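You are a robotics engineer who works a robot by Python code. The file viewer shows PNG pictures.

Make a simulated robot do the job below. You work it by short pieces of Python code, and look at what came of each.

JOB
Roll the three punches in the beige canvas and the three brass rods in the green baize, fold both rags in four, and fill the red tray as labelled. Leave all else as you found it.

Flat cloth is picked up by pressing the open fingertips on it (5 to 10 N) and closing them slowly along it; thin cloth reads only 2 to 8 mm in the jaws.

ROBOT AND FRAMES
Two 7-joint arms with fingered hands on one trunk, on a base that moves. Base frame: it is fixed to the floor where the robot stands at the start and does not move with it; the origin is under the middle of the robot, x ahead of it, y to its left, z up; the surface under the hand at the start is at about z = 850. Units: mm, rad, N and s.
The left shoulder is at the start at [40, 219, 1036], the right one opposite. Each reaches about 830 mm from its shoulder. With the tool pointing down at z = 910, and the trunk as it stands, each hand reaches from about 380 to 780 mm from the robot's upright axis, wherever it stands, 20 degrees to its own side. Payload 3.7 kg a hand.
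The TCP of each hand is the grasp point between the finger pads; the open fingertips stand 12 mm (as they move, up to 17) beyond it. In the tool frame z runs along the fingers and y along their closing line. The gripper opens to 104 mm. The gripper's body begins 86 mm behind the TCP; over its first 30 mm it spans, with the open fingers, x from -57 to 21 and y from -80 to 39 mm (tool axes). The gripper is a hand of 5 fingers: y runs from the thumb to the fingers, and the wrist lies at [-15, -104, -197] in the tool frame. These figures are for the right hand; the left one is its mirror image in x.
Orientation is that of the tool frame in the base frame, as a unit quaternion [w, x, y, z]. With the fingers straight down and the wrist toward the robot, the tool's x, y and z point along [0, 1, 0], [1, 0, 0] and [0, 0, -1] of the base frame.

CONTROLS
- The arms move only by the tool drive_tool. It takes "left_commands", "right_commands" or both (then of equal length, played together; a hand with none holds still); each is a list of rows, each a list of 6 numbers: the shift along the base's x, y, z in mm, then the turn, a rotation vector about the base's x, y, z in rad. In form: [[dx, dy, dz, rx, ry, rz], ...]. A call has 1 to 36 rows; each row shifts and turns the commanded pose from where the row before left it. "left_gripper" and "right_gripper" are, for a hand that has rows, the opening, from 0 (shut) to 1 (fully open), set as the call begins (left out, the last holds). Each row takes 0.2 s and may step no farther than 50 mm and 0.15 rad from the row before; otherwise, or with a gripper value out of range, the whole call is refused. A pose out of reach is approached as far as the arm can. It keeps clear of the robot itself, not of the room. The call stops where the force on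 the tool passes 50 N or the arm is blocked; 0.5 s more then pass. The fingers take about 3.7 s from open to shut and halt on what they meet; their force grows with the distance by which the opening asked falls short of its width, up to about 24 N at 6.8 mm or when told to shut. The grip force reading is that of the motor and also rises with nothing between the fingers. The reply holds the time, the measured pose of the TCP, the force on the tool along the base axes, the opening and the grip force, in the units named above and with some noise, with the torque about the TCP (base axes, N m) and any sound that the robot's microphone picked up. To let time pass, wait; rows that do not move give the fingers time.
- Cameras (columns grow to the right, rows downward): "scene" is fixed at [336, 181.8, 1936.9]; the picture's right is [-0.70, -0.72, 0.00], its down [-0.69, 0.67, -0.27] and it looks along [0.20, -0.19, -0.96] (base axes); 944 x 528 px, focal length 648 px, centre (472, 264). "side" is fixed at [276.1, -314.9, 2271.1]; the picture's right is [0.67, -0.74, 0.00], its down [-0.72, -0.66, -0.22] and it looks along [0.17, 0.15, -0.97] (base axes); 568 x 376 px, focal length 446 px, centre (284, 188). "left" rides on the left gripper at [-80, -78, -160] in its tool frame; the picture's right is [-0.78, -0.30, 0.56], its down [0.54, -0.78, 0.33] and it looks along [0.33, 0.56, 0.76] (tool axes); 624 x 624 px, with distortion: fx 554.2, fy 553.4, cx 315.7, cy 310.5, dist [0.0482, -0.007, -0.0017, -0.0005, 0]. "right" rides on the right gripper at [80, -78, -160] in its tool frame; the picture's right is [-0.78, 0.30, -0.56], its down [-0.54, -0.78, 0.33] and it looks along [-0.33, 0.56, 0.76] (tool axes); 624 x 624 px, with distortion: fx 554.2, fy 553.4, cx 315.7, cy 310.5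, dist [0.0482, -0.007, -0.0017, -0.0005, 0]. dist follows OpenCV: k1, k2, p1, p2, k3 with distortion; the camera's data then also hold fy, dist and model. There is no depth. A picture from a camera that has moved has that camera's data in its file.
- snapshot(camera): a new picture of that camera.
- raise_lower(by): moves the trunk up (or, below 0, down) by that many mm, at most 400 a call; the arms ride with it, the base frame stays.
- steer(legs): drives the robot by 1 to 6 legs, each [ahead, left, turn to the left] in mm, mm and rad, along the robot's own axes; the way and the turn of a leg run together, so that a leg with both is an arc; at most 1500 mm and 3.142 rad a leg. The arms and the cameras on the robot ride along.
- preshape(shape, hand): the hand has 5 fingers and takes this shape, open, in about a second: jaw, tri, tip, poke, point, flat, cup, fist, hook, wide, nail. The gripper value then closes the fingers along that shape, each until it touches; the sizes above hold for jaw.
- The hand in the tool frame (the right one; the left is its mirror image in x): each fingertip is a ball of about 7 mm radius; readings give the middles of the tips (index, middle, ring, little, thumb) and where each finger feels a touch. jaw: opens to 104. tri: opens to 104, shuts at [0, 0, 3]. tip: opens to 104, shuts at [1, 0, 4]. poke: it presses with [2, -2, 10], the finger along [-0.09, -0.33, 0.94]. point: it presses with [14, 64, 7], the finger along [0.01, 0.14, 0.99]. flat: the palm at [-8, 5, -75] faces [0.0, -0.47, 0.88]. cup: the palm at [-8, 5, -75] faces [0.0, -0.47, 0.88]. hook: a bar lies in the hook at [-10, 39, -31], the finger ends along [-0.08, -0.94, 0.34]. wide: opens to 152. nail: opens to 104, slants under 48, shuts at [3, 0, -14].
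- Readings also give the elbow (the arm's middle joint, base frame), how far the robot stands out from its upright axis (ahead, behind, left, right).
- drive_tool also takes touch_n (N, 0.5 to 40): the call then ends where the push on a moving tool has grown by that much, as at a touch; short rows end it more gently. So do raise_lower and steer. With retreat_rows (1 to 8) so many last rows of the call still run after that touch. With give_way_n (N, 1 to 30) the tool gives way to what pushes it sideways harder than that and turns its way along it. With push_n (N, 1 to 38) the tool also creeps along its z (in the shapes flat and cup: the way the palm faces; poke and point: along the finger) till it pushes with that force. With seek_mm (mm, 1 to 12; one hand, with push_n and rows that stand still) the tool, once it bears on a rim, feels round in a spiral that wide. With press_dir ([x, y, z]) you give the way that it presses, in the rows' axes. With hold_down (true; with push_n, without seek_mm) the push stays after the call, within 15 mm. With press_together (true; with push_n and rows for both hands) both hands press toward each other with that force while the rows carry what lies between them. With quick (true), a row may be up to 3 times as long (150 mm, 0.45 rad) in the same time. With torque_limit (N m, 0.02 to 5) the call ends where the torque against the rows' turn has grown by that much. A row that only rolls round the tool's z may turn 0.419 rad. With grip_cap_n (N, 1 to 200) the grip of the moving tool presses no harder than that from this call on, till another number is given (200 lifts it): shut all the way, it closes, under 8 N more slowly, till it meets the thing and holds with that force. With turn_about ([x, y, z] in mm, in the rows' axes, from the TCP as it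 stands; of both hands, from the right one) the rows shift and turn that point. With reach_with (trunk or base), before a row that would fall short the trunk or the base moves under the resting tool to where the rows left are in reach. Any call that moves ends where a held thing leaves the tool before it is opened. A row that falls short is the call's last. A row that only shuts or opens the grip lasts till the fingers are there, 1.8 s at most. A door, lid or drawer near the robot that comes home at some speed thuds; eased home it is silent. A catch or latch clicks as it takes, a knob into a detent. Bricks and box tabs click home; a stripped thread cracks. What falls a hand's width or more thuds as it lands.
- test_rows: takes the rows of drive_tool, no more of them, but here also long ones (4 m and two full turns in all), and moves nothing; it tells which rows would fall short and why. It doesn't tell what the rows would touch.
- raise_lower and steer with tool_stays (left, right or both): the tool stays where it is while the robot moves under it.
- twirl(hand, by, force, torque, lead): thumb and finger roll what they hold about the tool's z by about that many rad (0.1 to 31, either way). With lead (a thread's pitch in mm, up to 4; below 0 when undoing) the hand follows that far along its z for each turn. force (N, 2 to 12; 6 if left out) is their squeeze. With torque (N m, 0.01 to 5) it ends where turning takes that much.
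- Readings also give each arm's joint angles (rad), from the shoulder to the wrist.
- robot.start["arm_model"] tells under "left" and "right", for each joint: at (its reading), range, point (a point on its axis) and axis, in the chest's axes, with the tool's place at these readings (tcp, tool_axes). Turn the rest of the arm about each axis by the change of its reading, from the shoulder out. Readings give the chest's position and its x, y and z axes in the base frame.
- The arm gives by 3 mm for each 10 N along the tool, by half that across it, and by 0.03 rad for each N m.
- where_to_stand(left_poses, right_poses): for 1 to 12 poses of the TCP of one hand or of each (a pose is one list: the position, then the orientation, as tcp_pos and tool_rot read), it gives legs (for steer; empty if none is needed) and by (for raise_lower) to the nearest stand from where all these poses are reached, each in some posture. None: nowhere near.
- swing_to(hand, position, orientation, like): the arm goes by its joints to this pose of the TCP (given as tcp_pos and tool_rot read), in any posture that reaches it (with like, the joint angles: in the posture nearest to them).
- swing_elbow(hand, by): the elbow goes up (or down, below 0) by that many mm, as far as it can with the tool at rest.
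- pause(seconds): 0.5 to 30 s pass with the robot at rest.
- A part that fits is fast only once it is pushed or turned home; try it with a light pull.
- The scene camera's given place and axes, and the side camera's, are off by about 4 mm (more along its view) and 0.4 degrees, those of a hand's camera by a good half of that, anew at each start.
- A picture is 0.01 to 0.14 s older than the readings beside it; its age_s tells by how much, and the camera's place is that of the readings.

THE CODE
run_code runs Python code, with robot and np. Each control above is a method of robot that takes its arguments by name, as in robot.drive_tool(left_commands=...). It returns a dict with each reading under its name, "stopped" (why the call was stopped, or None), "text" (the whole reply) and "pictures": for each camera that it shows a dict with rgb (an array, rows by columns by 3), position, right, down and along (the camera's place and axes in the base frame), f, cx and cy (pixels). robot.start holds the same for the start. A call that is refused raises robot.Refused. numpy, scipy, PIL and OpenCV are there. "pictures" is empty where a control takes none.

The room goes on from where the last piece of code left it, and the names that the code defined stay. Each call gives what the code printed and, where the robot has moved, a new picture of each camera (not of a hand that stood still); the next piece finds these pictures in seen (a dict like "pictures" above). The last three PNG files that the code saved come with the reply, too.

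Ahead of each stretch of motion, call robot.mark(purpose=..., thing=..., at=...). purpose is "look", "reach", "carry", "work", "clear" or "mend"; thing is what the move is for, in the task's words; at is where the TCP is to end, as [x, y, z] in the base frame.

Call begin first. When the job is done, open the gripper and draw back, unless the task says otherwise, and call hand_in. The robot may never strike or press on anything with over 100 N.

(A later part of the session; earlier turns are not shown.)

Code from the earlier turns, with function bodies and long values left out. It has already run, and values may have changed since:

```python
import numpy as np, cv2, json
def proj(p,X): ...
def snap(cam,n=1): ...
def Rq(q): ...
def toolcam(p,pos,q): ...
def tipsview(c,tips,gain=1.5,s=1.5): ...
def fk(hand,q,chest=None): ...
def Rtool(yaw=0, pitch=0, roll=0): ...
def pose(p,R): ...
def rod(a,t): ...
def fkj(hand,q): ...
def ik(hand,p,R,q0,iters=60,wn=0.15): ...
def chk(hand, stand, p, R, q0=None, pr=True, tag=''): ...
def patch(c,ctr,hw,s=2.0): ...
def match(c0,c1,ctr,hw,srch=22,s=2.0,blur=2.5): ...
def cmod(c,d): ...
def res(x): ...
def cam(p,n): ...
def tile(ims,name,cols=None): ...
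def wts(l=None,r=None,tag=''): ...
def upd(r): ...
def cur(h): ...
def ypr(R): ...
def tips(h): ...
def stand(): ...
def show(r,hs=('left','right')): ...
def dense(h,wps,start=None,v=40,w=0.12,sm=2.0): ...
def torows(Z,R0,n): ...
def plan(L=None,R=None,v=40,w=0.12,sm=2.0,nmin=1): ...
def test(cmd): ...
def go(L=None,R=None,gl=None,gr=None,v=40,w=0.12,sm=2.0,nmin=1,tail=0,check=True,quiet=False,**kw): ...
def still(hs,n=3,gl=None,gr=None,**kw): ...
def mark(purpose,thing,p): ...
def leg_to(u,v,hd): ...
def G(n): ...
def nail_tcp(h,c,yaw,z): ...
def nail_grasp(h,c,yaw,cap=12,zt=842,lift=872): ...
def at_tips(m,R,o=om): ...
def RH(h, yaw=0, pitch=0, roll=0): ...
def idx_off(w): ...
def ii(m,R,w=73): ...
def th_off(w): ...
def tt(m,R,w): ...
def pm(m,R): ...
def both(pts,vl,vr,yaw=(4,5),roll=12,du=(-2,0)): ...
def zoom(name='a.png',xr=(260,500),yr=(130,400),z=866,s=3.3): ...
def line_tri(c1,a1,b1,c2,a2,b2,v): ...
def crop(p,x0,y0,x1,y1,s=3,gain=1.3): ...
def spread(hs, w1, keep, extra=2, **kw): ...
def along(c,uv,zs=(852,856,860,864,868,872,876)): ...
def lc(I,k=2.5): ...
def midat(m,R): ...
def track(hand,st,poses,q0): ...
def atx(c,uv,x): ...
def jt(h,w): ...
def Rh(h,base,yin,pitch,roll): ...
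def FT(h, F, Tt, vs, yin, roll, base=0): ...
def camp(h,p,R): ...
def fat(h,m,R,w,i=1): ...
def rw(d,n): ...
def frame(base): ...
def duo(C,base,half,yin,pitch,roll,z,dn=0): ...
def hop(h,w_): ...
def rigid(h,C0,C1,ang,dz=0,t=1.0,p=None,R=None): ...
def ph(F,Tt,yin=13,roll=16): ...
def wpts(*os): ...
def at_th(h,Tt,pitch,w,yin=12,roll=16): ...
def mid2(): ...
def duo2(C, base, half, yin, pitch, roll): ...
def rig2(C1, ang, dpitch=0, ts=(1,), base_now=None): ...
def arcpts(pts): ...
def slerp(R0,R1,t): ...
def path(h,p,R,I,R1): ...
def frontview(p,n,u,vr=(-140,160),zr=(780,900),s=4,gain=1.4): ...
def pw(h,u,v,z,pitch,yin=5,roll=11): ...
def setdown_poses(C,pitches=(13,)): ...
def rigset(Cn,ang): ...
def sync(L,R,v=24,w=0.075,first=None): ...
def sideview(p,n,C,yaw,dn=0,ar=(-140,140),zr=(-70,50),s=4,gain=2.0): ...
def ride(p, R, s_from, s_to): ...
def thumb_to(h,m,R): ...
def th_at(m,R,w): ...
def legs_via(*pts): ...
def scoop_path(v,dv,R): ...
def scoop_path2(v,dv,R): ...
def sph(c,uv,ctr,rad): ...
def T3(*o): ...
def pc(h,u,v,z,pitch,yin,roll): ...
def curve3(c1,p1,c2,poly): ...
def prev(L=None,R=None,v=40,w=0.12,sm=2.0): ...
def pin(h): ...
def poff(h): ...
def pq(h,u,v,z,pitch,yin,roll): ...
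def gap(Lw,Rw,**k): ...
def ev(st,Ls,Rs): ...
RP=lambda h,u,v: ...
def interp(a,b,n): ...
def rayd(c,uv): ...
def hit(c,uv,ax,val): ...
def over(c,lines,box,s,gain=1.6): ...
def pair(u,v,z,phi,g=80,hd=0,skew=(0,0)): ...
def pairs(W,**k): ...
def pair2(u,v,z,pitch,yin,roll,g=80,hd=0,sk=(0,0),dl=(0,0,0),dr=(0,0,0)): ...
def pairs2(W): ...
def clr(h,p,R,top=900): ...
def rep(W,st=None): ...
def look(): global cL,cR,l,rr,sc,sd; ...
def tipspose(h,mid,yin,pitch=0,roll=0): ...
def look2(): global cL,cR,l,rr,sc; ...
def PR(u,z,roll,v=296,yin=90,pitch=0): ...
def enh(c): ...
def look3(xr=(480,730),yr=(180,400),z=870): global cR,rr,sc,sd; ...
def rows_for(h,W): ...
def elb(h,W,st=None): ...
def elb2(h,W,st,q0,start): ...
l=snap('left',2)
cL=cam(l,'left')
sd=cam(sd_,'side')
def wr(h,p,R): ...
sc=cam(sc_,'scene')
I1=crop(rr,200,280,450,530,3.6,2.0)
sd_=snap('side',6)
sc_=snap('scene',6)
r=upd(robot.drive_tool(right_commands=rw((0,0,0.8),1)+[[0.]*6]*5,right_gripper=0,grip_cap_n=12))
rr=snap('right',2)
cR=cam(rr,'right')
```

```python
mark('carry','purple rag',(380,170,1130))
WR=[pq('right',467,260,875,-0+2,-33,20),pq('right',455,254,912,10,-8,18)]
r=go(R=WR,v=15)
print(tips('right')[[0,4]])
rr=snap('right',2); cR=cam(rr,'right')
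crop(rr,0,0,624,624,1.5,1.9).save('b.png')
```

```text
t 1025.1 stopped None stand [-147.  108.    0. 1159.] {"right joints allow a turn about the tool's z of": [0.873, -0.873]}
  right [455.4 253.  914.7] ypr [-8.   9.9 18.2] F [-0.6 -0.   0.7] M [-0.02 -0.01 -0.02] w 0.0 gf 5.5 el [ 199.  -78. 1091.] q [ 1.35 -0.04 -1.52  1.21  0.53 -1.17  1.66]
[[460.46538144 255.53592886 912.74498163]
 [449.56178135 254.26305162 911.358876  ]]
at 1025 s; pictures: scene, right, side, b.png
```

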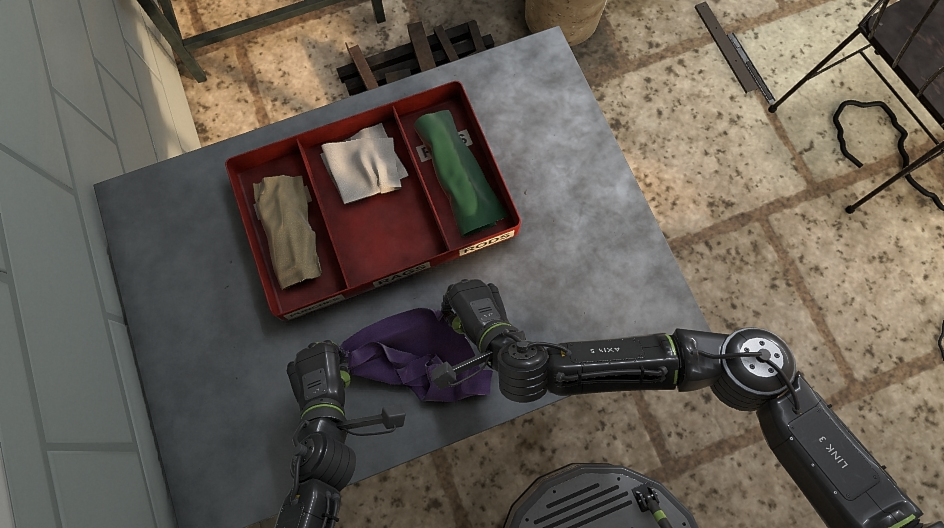

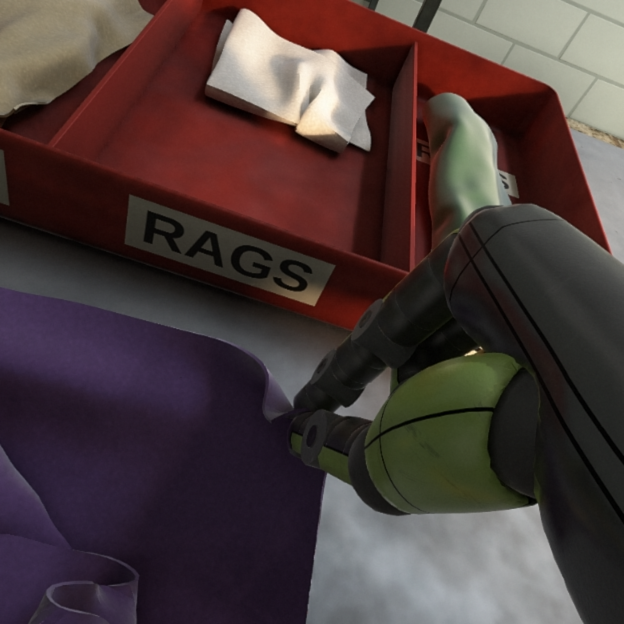

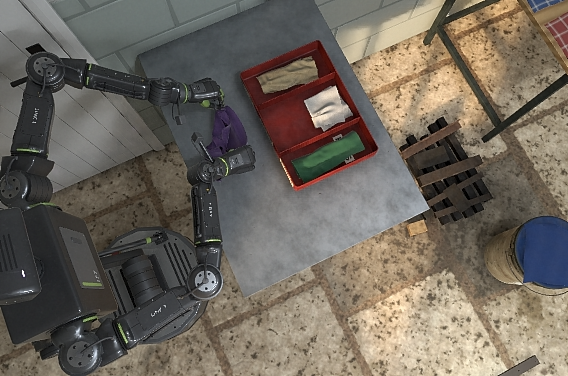

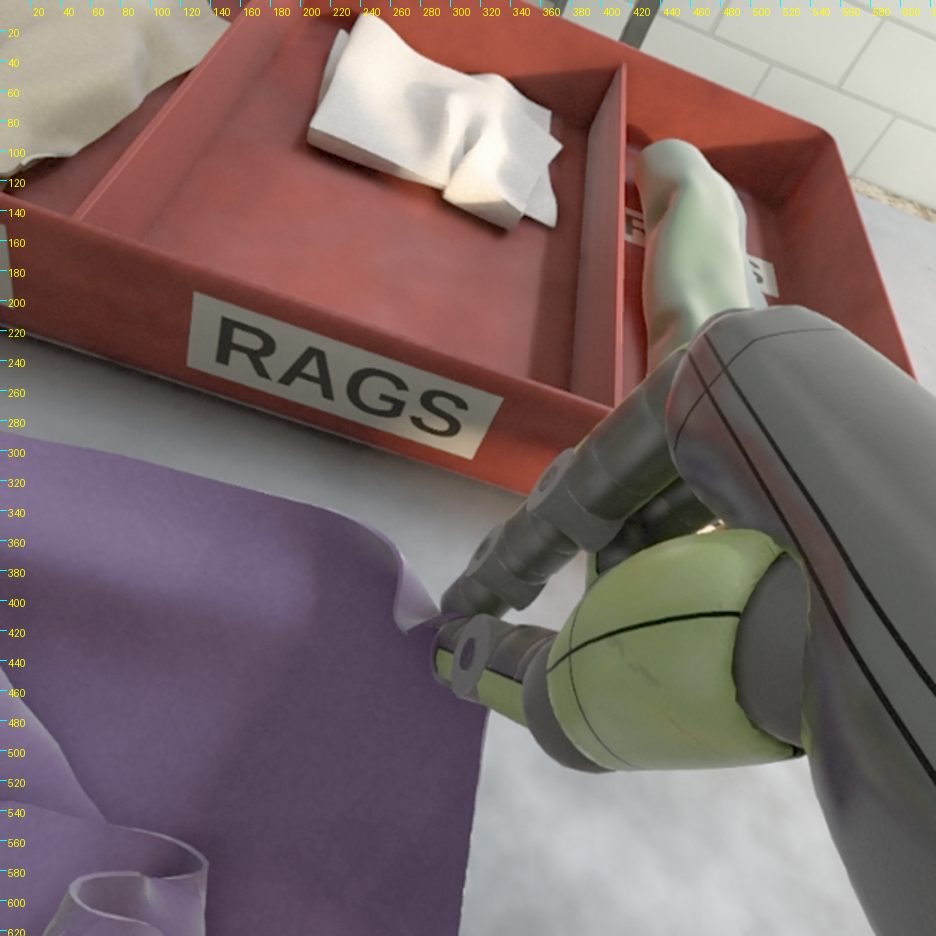

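```python
K=lambda g: dict(g=g)
WW=[(448,335,945,14,0,12,K(190)),(435,305,1010,18,0,12,K(196)),(415,260,1075,22,2,12,K(200)),(395,205,1130,26,4,12,K(202))]
Lw,Rw=pairs2(WW)
L,R=sync(Lw,Rw,v=26)
prev(L,R)
print(robot.test_rows(left_commands=rows_for('left',Lw),right_commands=rows_for('right',Rw))['text'][:300])
```

```text
left err 0.0 margin 0.45 elbows [[43, 607, 1137], [35, 610, 1130], [30, 614, 1138], [40, 609, 1148], [60, 598, 1159]]
right err 0.0 margin 0.35 elbows [[201, -75, 1080], [206, -97, 1096], [210, -144, 1136], [198, -204, 1184], [175, -252, 1213]]
cam dist [91, 93, 102, 107, 112, 119, 125, 133, 136] tcp dist [181, 185, 193, 197, 200, 202, 204, 205, 205]
every row is in reach
left fingertips at the last pose, as now bent (base frame): [[487.0, 131.0, 1134.0], [468.0, 165.0, 1185.0], [473.0, 183.0, 1187.0], [476.0, 195.0, 1188.0], [477.0, 138.0, 1129.0]]
right fingertips at the last pose, as now bent (base frame): [[411.0, -54.0, 1132.0], [373.0, -66
at 1025 s; pictures: scene, side
```

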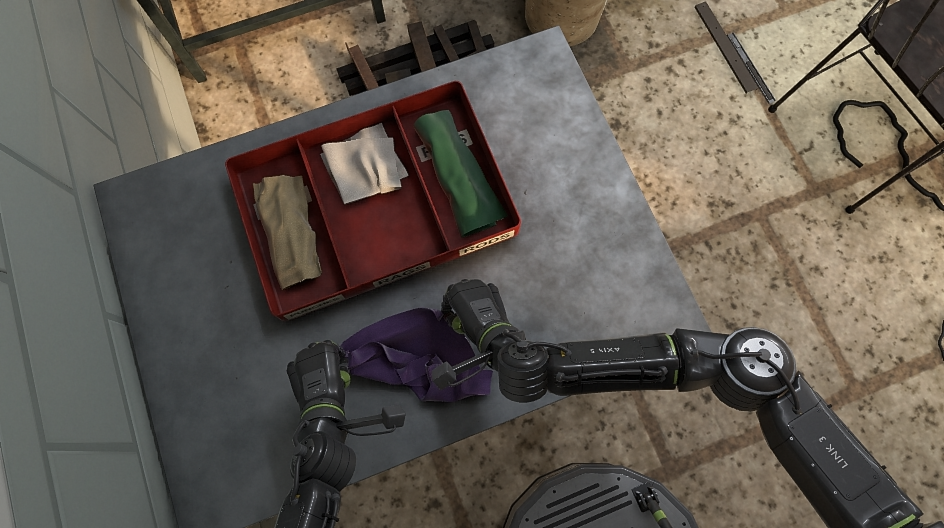

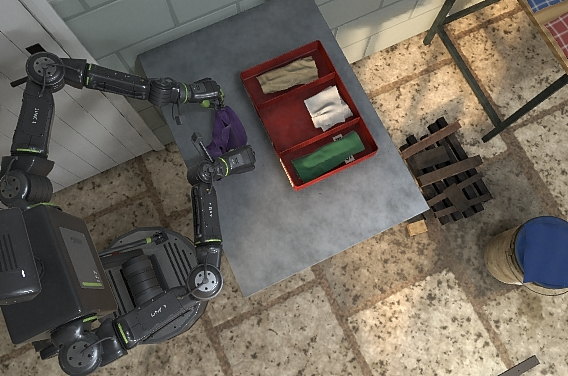

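```python
r=go(L=L,R=R,tail=3)
def look4():
    global l,rr,cL,cR,sc,sd,sc_,sd_
    l=snap('left',2);rr=snap('right',2); sc_=snap('scene',4); sd_=snap('side',4); sc=cam(sc_,'scene'); sd=cam(sd_,'side')
    cL=cam(l,'left');cR=cam(rr,'right')
    tile([crop(l,0,0,624,624,1.5,1.8),crop(rr,0,0,624,624,1.5,1.8)],'b.png',2)
look4()
tile([crop(sc_,350,260,590,480,4,1.8),crop(sd_,150,100,290,240,6.3,1.8)],'a.png',2)
```

```text
t 1028.6 stopped None stand [-147.  108.    0. 1157.] {'left_mean force': [-0.86, -1.06, -1.24], 'right_mean force': [-0.1, 0.87, 0.57], "left joints allow a turn about the tool's z of": [0.349, -2.269], "right joints allow a turn about the tool's z of": [1.92, -3.84]}
  left [ 396.   308.2 1135.1] ypr [ -3.8  25.8 -11.9] F [-0.3 -1.3 -1.3] M [-0.03 -0.17  0.11] w 0.0 gf 11.9 el [  31.  597. 1247.] q [ 2.18  1.08 -1.94  2.06  1.01 -0.82  1.25]
  right [ 395.4  102.1 1133. ] ypr [ 4.  25.6 11.9] F [-0.5  0.7  0.6] M [-0.01  0.03  0.01] w 0.0 gf 5.5 el [ 175. -249. 1194.] q [ 1.69  0.51 -1.35  1.96  0.73 -1.37  1.43]
at 1030 s; pictures: scene, right, left, side, b.png, a.png
```

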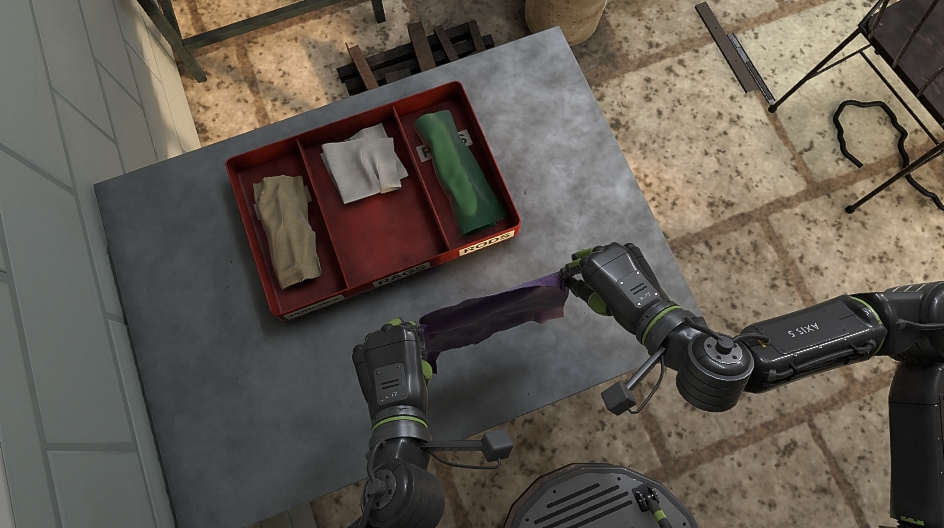

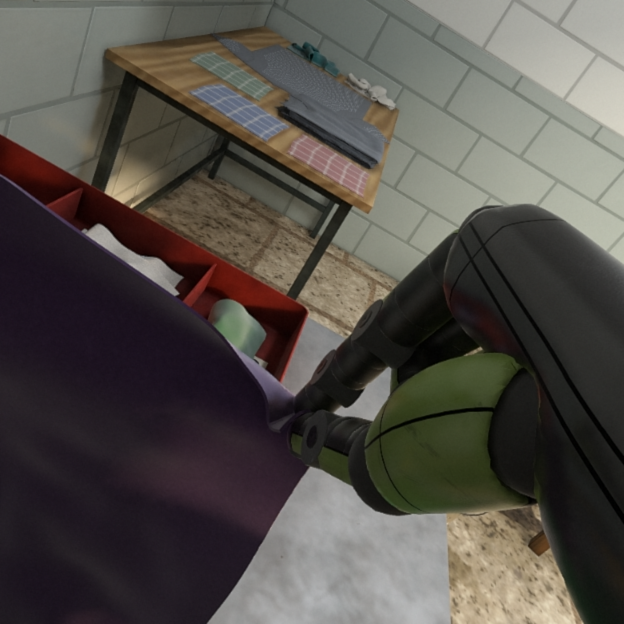

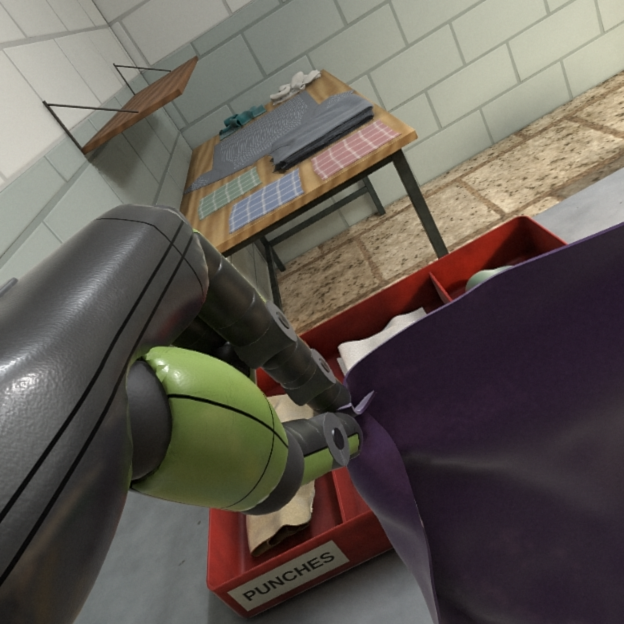

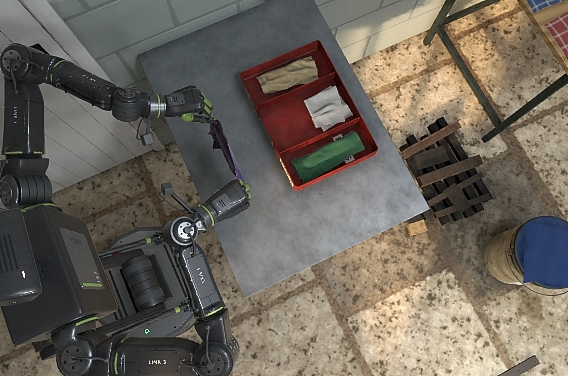

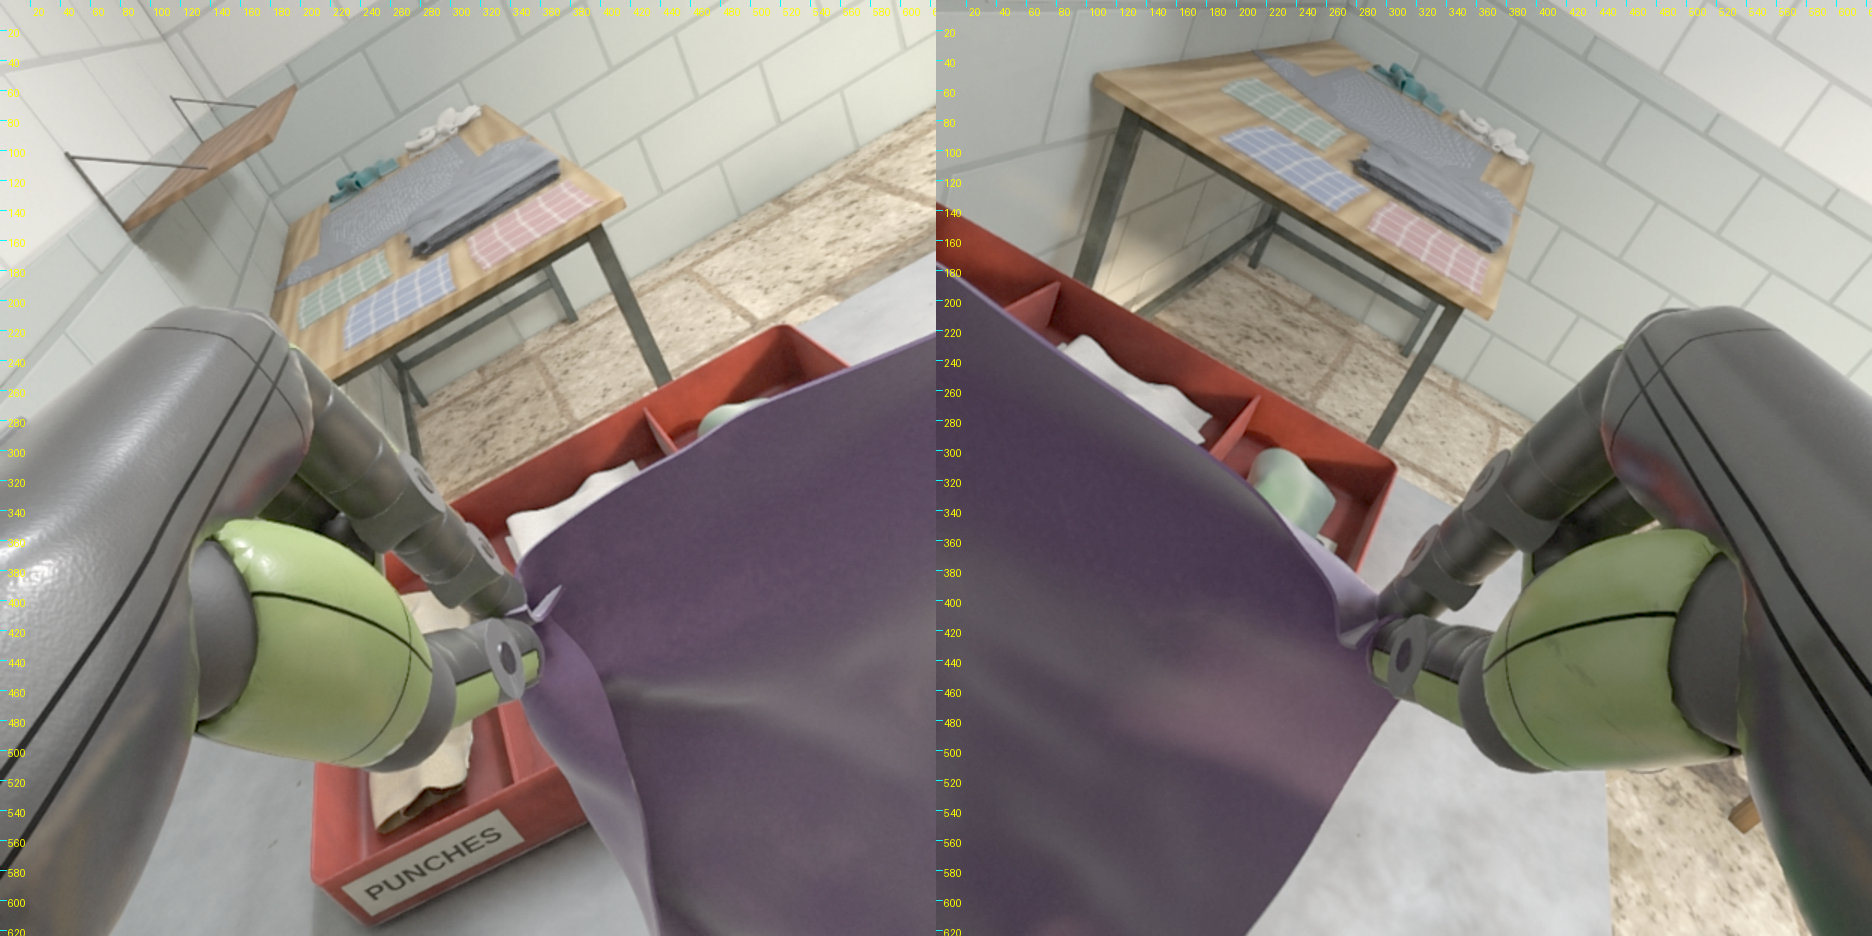

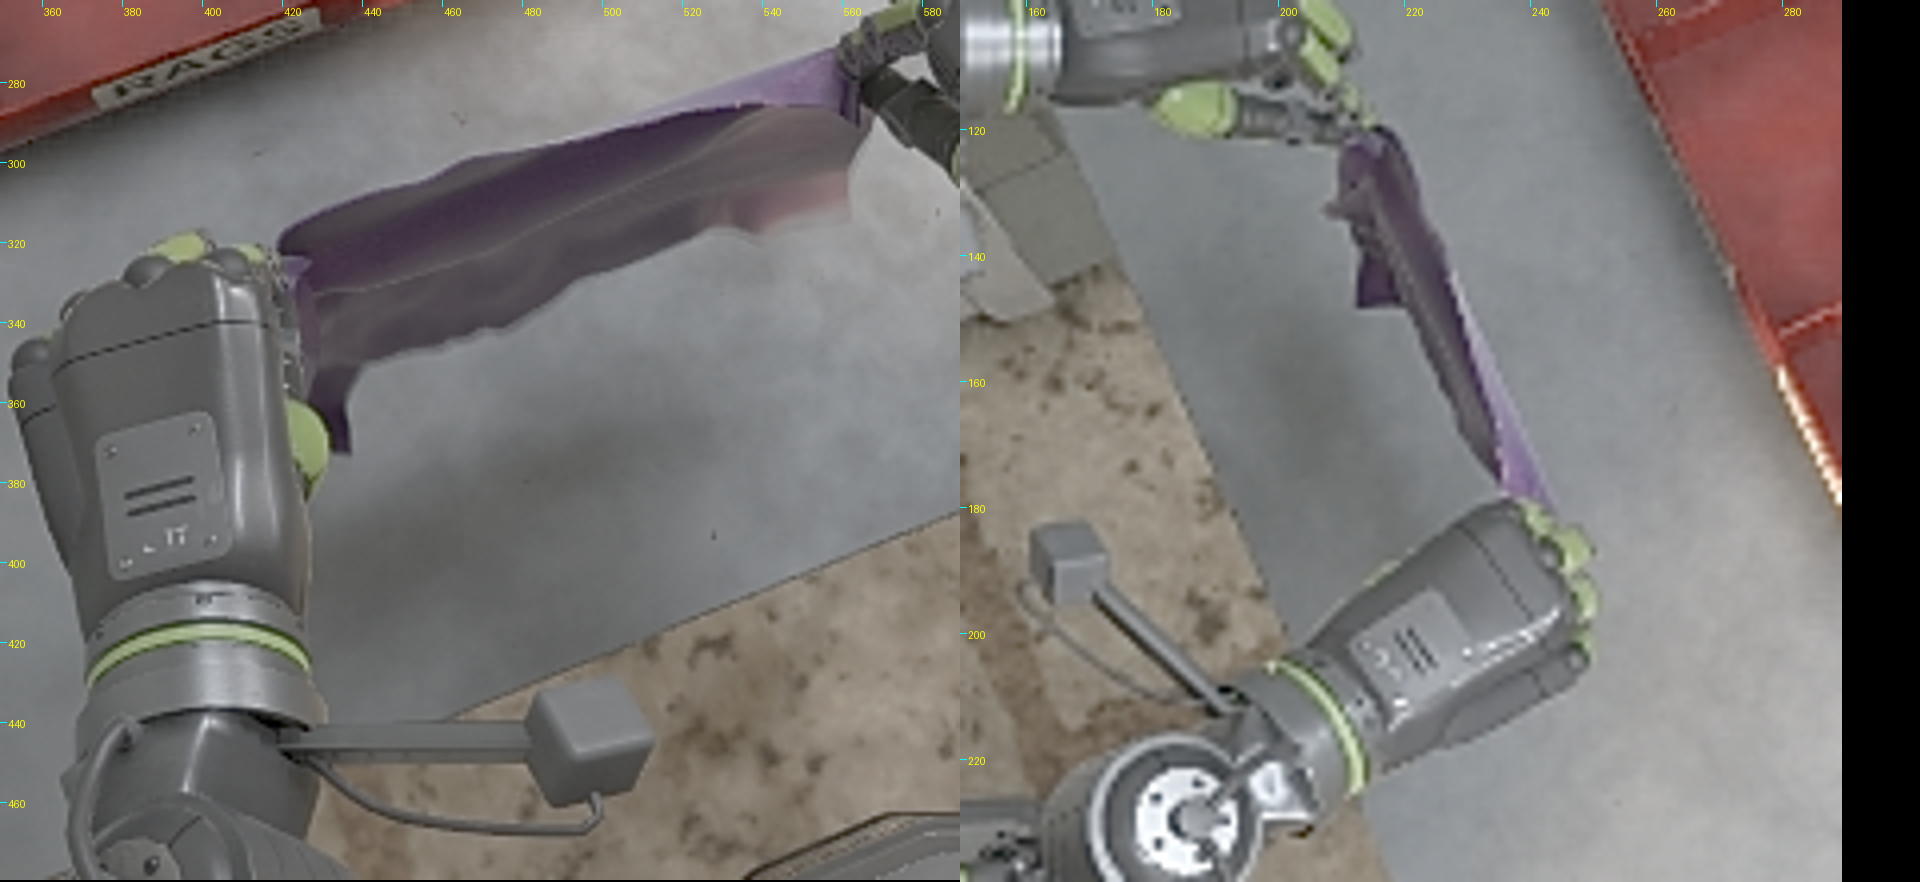

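```python
def duo(u,v,z,g,Lo,Ro,du=0,dz=0):
    return pq('left',u+du/2,v+g/2,z+dz/2,*Lo),pq('right',u-du/2,v-g/2,z-dz/2,*Ro)
def duos(W):
    P=[duo(*w) for w in W]; return [p[0] for p in P],[p[1] for p in P]
print(pin('left'),pin('right'))
for Lo in [(10,70,0),(15,60,5),(15,70,-10),(20,50,0)]:
    WW=[(330,175,1130,202,(18,35,6),(28,2,12)),(262,145,1122,202,Lo,(30,0,12)),(240,140,1085,202,Lo,(30,0,12)),(240,140,1045,202,Lo,(30,0,12))]
    Lw,Rw=duos(WW)
    L,R=sync(Lw,Rw,v=26)
    try: prev(L,R)
    except Exception as e: print(e)
    print(Lo,robot.test_rows(left_commands=rows_for('left',Lw),right_commands=rows_for('right',Rw))['text'].split('\n')[0][:300])
```

```text
[ 394.82486097  306.09987906 1130.2698787 ] [ 395.3008871   103.62461299 1129.94636757]
left err 0.0 margin 0.36 elbows [[44, 602, 1210], [39, 608, 1192], [46, 605, 1183], [69, 592, 1171], [50, 603, 1136]]
right err 66.9 margin 0.02 elbows [[177, -250, 1206], [161, -271, 1227], [142, -289, 1250], [124, -299, 1272], [147, -296, 1217]]
cam dist [135, 146, 165, 183, 199, 215, 229, 234, 234] tcp dist [206, 205, 204, 204, 203, 202, 202, 201, 201]
(10, 70, 0) right hand would fall short: row 2, 3, 4 (row 2: joint 4 at its end (1 is at the shoulder); short by 7.0 mm and 0.0 rad; the last pose is in reach with the trunk moved by -150.0 mm; with reach_with the robot looks for a place from which the rows are in reach)
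left err 0.0 margin 0.3 elbows [[44, 602, 1210], [39, 608, 1191], [42, 607, 1183], [50, 604, 1166], [26, 615, 1135]]
right err 66.9 margin 0.02 elbows [[177, -250, 1206], [163, -268, 1225], [144, -287, 1247], [124, -300, 1272], [147, -296, 1216]]
cam dist [135, 144, 161, 177, 194, 212, 229, 233, 233] tcp dist [206, 205, 205, 204, 203, 203, 202, 202, 202]
(15, 60, 5) right hand would fall short: row 2, 3, 4 (row 2: joint 4 at its end (1 is at the shoulder); short by 7.0 mm and 0.0 rad; the last pose is in reach with the trunk moved by -150.0 mm; with reach_with the robot looks for a place from which the rows are in reach)
left err 0.0 margin 0.21 elbows [[44, 602, 1210], [39, 608, 1192], [41, 608, 1183], [45, 606, 1172], [21, 618, 1144]]
right err 66.9 margin 0.02 elbows [[177, -250, 1206], [161, -271, 1227], [142, -289, 1250], [124, -299, 1272], [147, -296, 1217]]
cam dist [135, 146, 165, 182, 196, 208, 222, 227, 227] tcp dist [206, 205, 204, 204, 203, 202, 202, 202, 202]
(15, 70, -10) right hand would fall short: row 2, 3, 4 (row 2: joint 4 at its end (1 is at the shoulder); short by 7.0 mm and 0.0 rad; the last pose is in reach with the trunk moved by -150.0 mm; with reach_with the robot looks for a place from which the rows are in reach)
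left err 0.0 margin 0.12 elbows [[44, 602, 1210], [41, 607, 1191], [42, 607, 1184], [21, 618, 1172], [0, 626, 1150]]
right err 66.8 margin 0.02 elbows [[177, -250, 1206], [165, -265, 1223], [149, -282, 1242], [124, -300, 1270], [147, -296, 1216]]
cam dist [135, 142, 156, 171, 184, 195, 205, 205, 205] tcp dist [206, 205, 205, 204, 204, 203, 203, 203, 203]
(20, 50, 0) right hand would fall short: row 2, 3, 4 (row 2: joint 4 at its end (1 is at the shoulder); short by 7.0 mm and 0.0 rad; the last pose is in reach with the trunk moved by -150.0 mm; with reach_with the robot looks for a place from which the rows are in reach)
at 1031 s; pictures: scene, side
```

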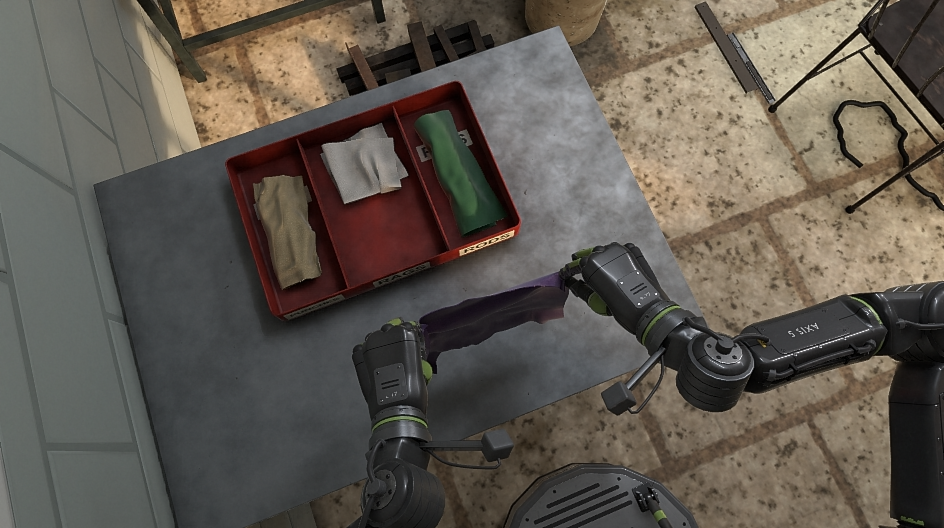

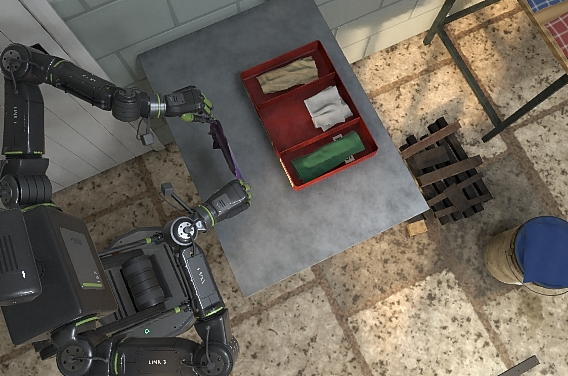

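```python
mark('carry','purple rag',(245,140,1050))
r=upd(robot.steer(legs=legs_via((-222,108,0)))); show(r)
Lo=(12,68,0)
WW=[(285,175,1130,201,(18,35,6),(26,2,12)),(250,148,1118,201,Lo,(26,0,12)),(238,140,1085,201,Lo,(26,0,12)),(238,140,1045,201,Lo,(26,0,12))]
Lw,Rw=duos(WW)
L,R=sync(Lw,Rw,v=24)
prev(L,R)
t=robot.test_rows(left_commands=rows_for('left',Lw),right_commands=rows_for('right',Rw))['text'].split('\n')[0][:300]; print(t)
if 'short' not in t:
    r=go(L=L,R=R,tail=3)
look4()
tile([crop(sc_,400,300,660,528,3.6,1.8),crop(sd_,130,110,270,250,6.3,1.8)],'a.png',2)
```

```text
t 1032.2 stopped None stand [-223.  107.   -0. 1157.] {}
  left [ 320.   309.1 1135.9] ypr [ -3.8  26.  -11.9] F [-0.6 -1.4 -0.9] M [-0.   -0.15  0.14] w 0.0 gf 12.0 el [ -45.  597. 1247.] q [ 2.18  1.08 -1.94  2.05  1.01 -0.81  1.25]
  right [ 318.8  102.7 1133.7] ypr [ 3.9 25.9 12. ] F [-0.8  1.   0.9] M [-0.04  0.03 -0.04] w 0.0 gf 5.4 el [ 100. -248. 1194.] q [ 1.68  0.51 -1.35  1.96  0.73 -1.36  1.43]
left err 0.0 margin 0.45 elbows [[-32, 602, 1209], [-27, 602, 1192], [-8, 592, 1181], [20, 573, 1163], [10, 578, 1122]]
right err 0.0 margin 0.12 elbows [[100, -250, 1205], [88, -267, 1221], [74, -285, 1232], [62, -300, 1237], [65, -311, 1180]]
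cam dist [135, 146, 163, 180, 196, 212, 226, 230, 230] tcp dist [206, 205, 204, 203, 202, 201, 201, 201, 201]
every row is in reach
t 1037.9 stopped None stand [-223.  107.   -0. 1157.] {'left_mean force': [-0.31, 0.24, -0.18], 'right_mean force': [-0.39, -0.22, 0.74], "left joints allow a turn about the tool's z of": [2.793, -3.665], "right joints allow a turn about the tool's z of": [1.222, -1.047]}
  left [ 241.4  238.2 1049.8] ypr [-68.   11.9   0.1] F [-0.5  0.3 -0.2] M [-0.03 -0.07  0.06] w 0.0 gf 12.2 el [  -7.  585. 1214.] q [ 1.9   1.   -1.77  1.88  2.1  -0.79 -0.47]
  right [ 238.9   37.7 1047.2] ypr [ 0.1 25.8 11.8] F [-0.1 -0.5  0.8] M [0.   0.08 0.05] w 0.0 gf 6.1 el [  63. -310. 1146.] q [ 1.52  0.74 -1.44  2.39  0.5  -1.52  1.65]
at 1038 s; pictures: scene, right, left, side, b.png, a.png
```

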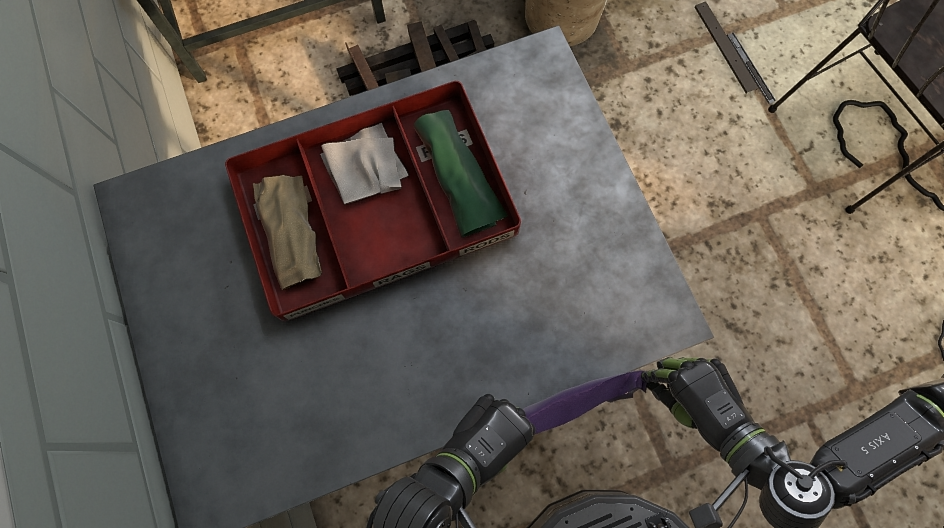

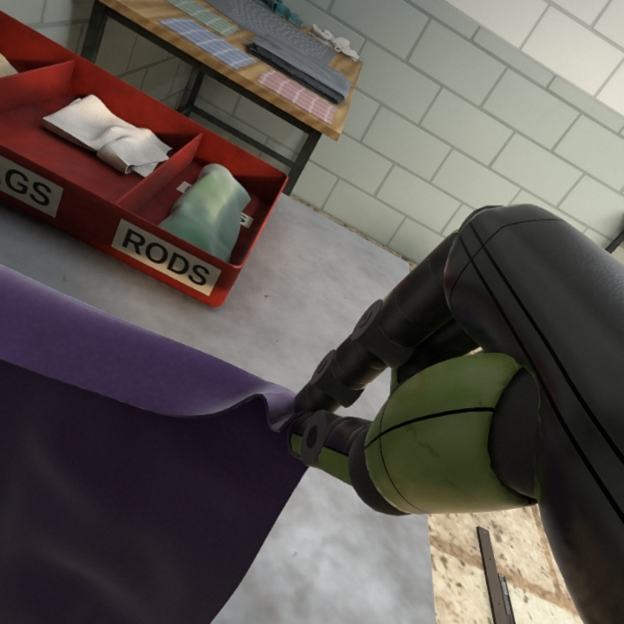

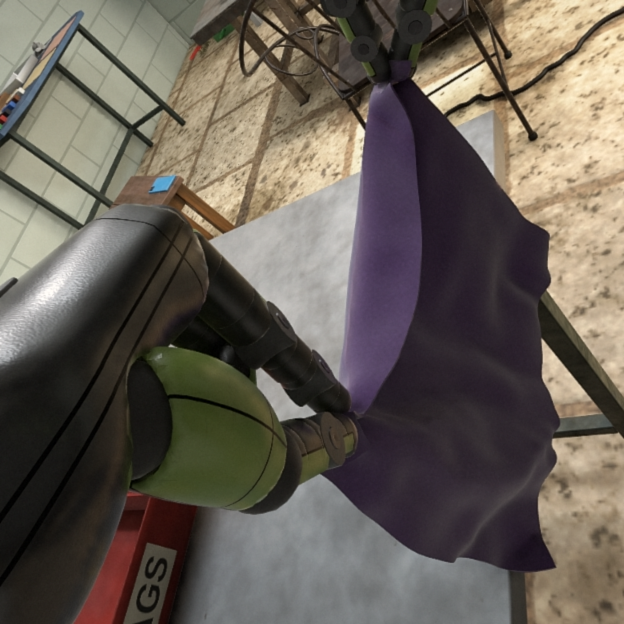

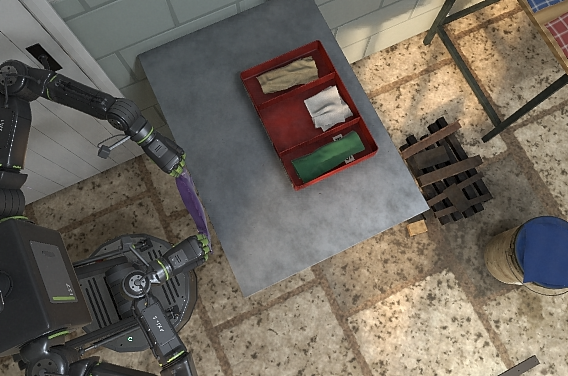

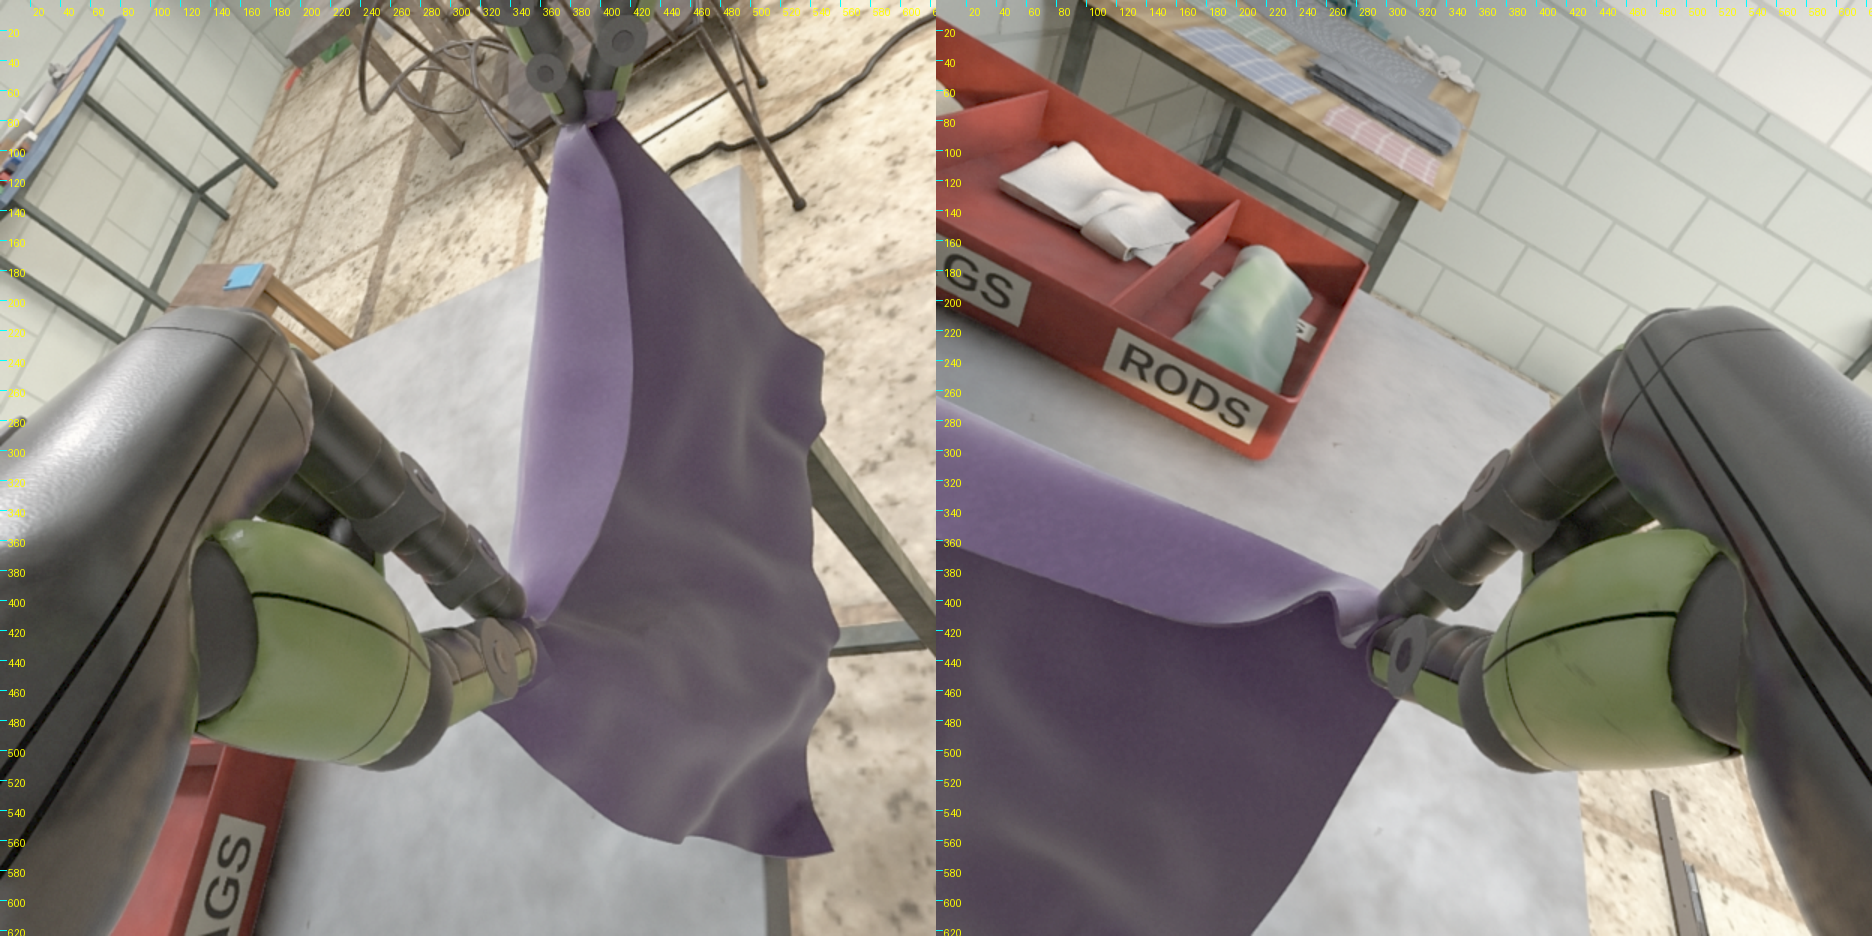

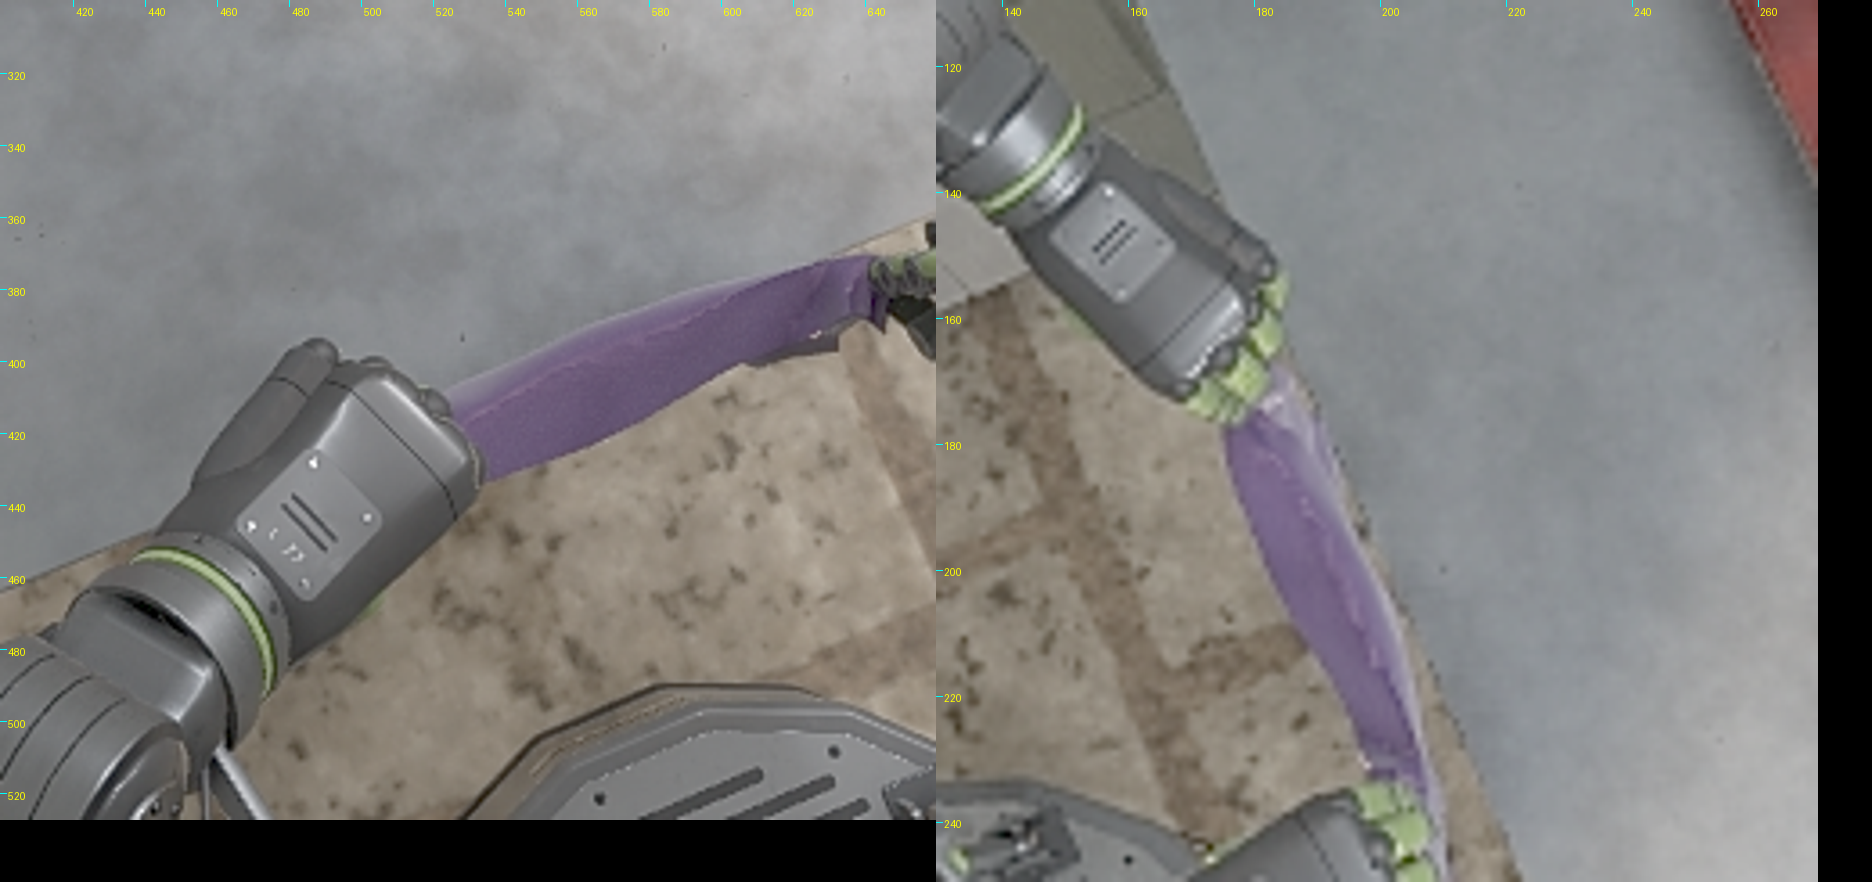

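```python
mark('work','purple rag',(425,140,950))
Lo=(12,68,0); Ro=(26,0,12)
WW=[(240,140,1022,204,Lo,Ro),(275,140,995,207,Lo,Ro),(330,140,970,208,Lo,Ro),(385,140,955,208,Lo,Ro),(425,140,950,208,Lo,Ro)]
Lw,Rw=duos(WW)
L,R=sync(Lw,Rw,v=16)
prev(L,R)
r=go(L=L,R=R,tail=2)
look4()
look3(xr=(230,480),yr=(-10,300),z=854)
```

```text
left err 0.0 margin 0.62 elbows [[1, 586, 1176], [11, 579, 1129], [40, 545, 1093], [74, 497, 1074], [103, 446, 1079]]
right err 0.0 margin 0.12 elbows [[67, -311, 1158], [63, -313, 1126], [62, -304, 1088], [70, -284, 1065], [80, -261, 1055]]
cam dist [229, 232, 235, 237, 237, 238, 238, 238, 238] tcp dist [200, 203, 206, 207, 208, 208, 208, 208, 208]
t 1042.2 stopped None stand [-223.  107.   -0. 1156.] {'left_mean force': [-0.45, -0.24, -0.32], 'right_mean force': [-0.52, 0.46, 0.72], "left joints allow a turn about the tool's z of": [0.349, -0.698], "right joints allow a turn about the tool's z of": [2.443, -2.443]}
  left [425.1 243.  954.4] ypr [-68.1  12.1   0. ] F [-0.4 -0.4 -0.2] M [-0.03 -0.06  0.05] w 0.0 gf 12.5 el [ 101.  465. 1147.] q [ 1.54  0.51 -1.62  0.87  2.33 -0.98 -1.09]
  right [424.7  35.1 952.7] ypr [-0.1 26.4 12.4] F [-0.9  0.1  0.8] M [0. 0. 0.] w 0.0 gf 5.3 el [  87. -269. 1106.] q [ 1.38  0.58 -1.57  1.65  0.33 -0.92  1.54]
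at 1042 s; pictures: scene, right, left, side, b.png, a.png
```

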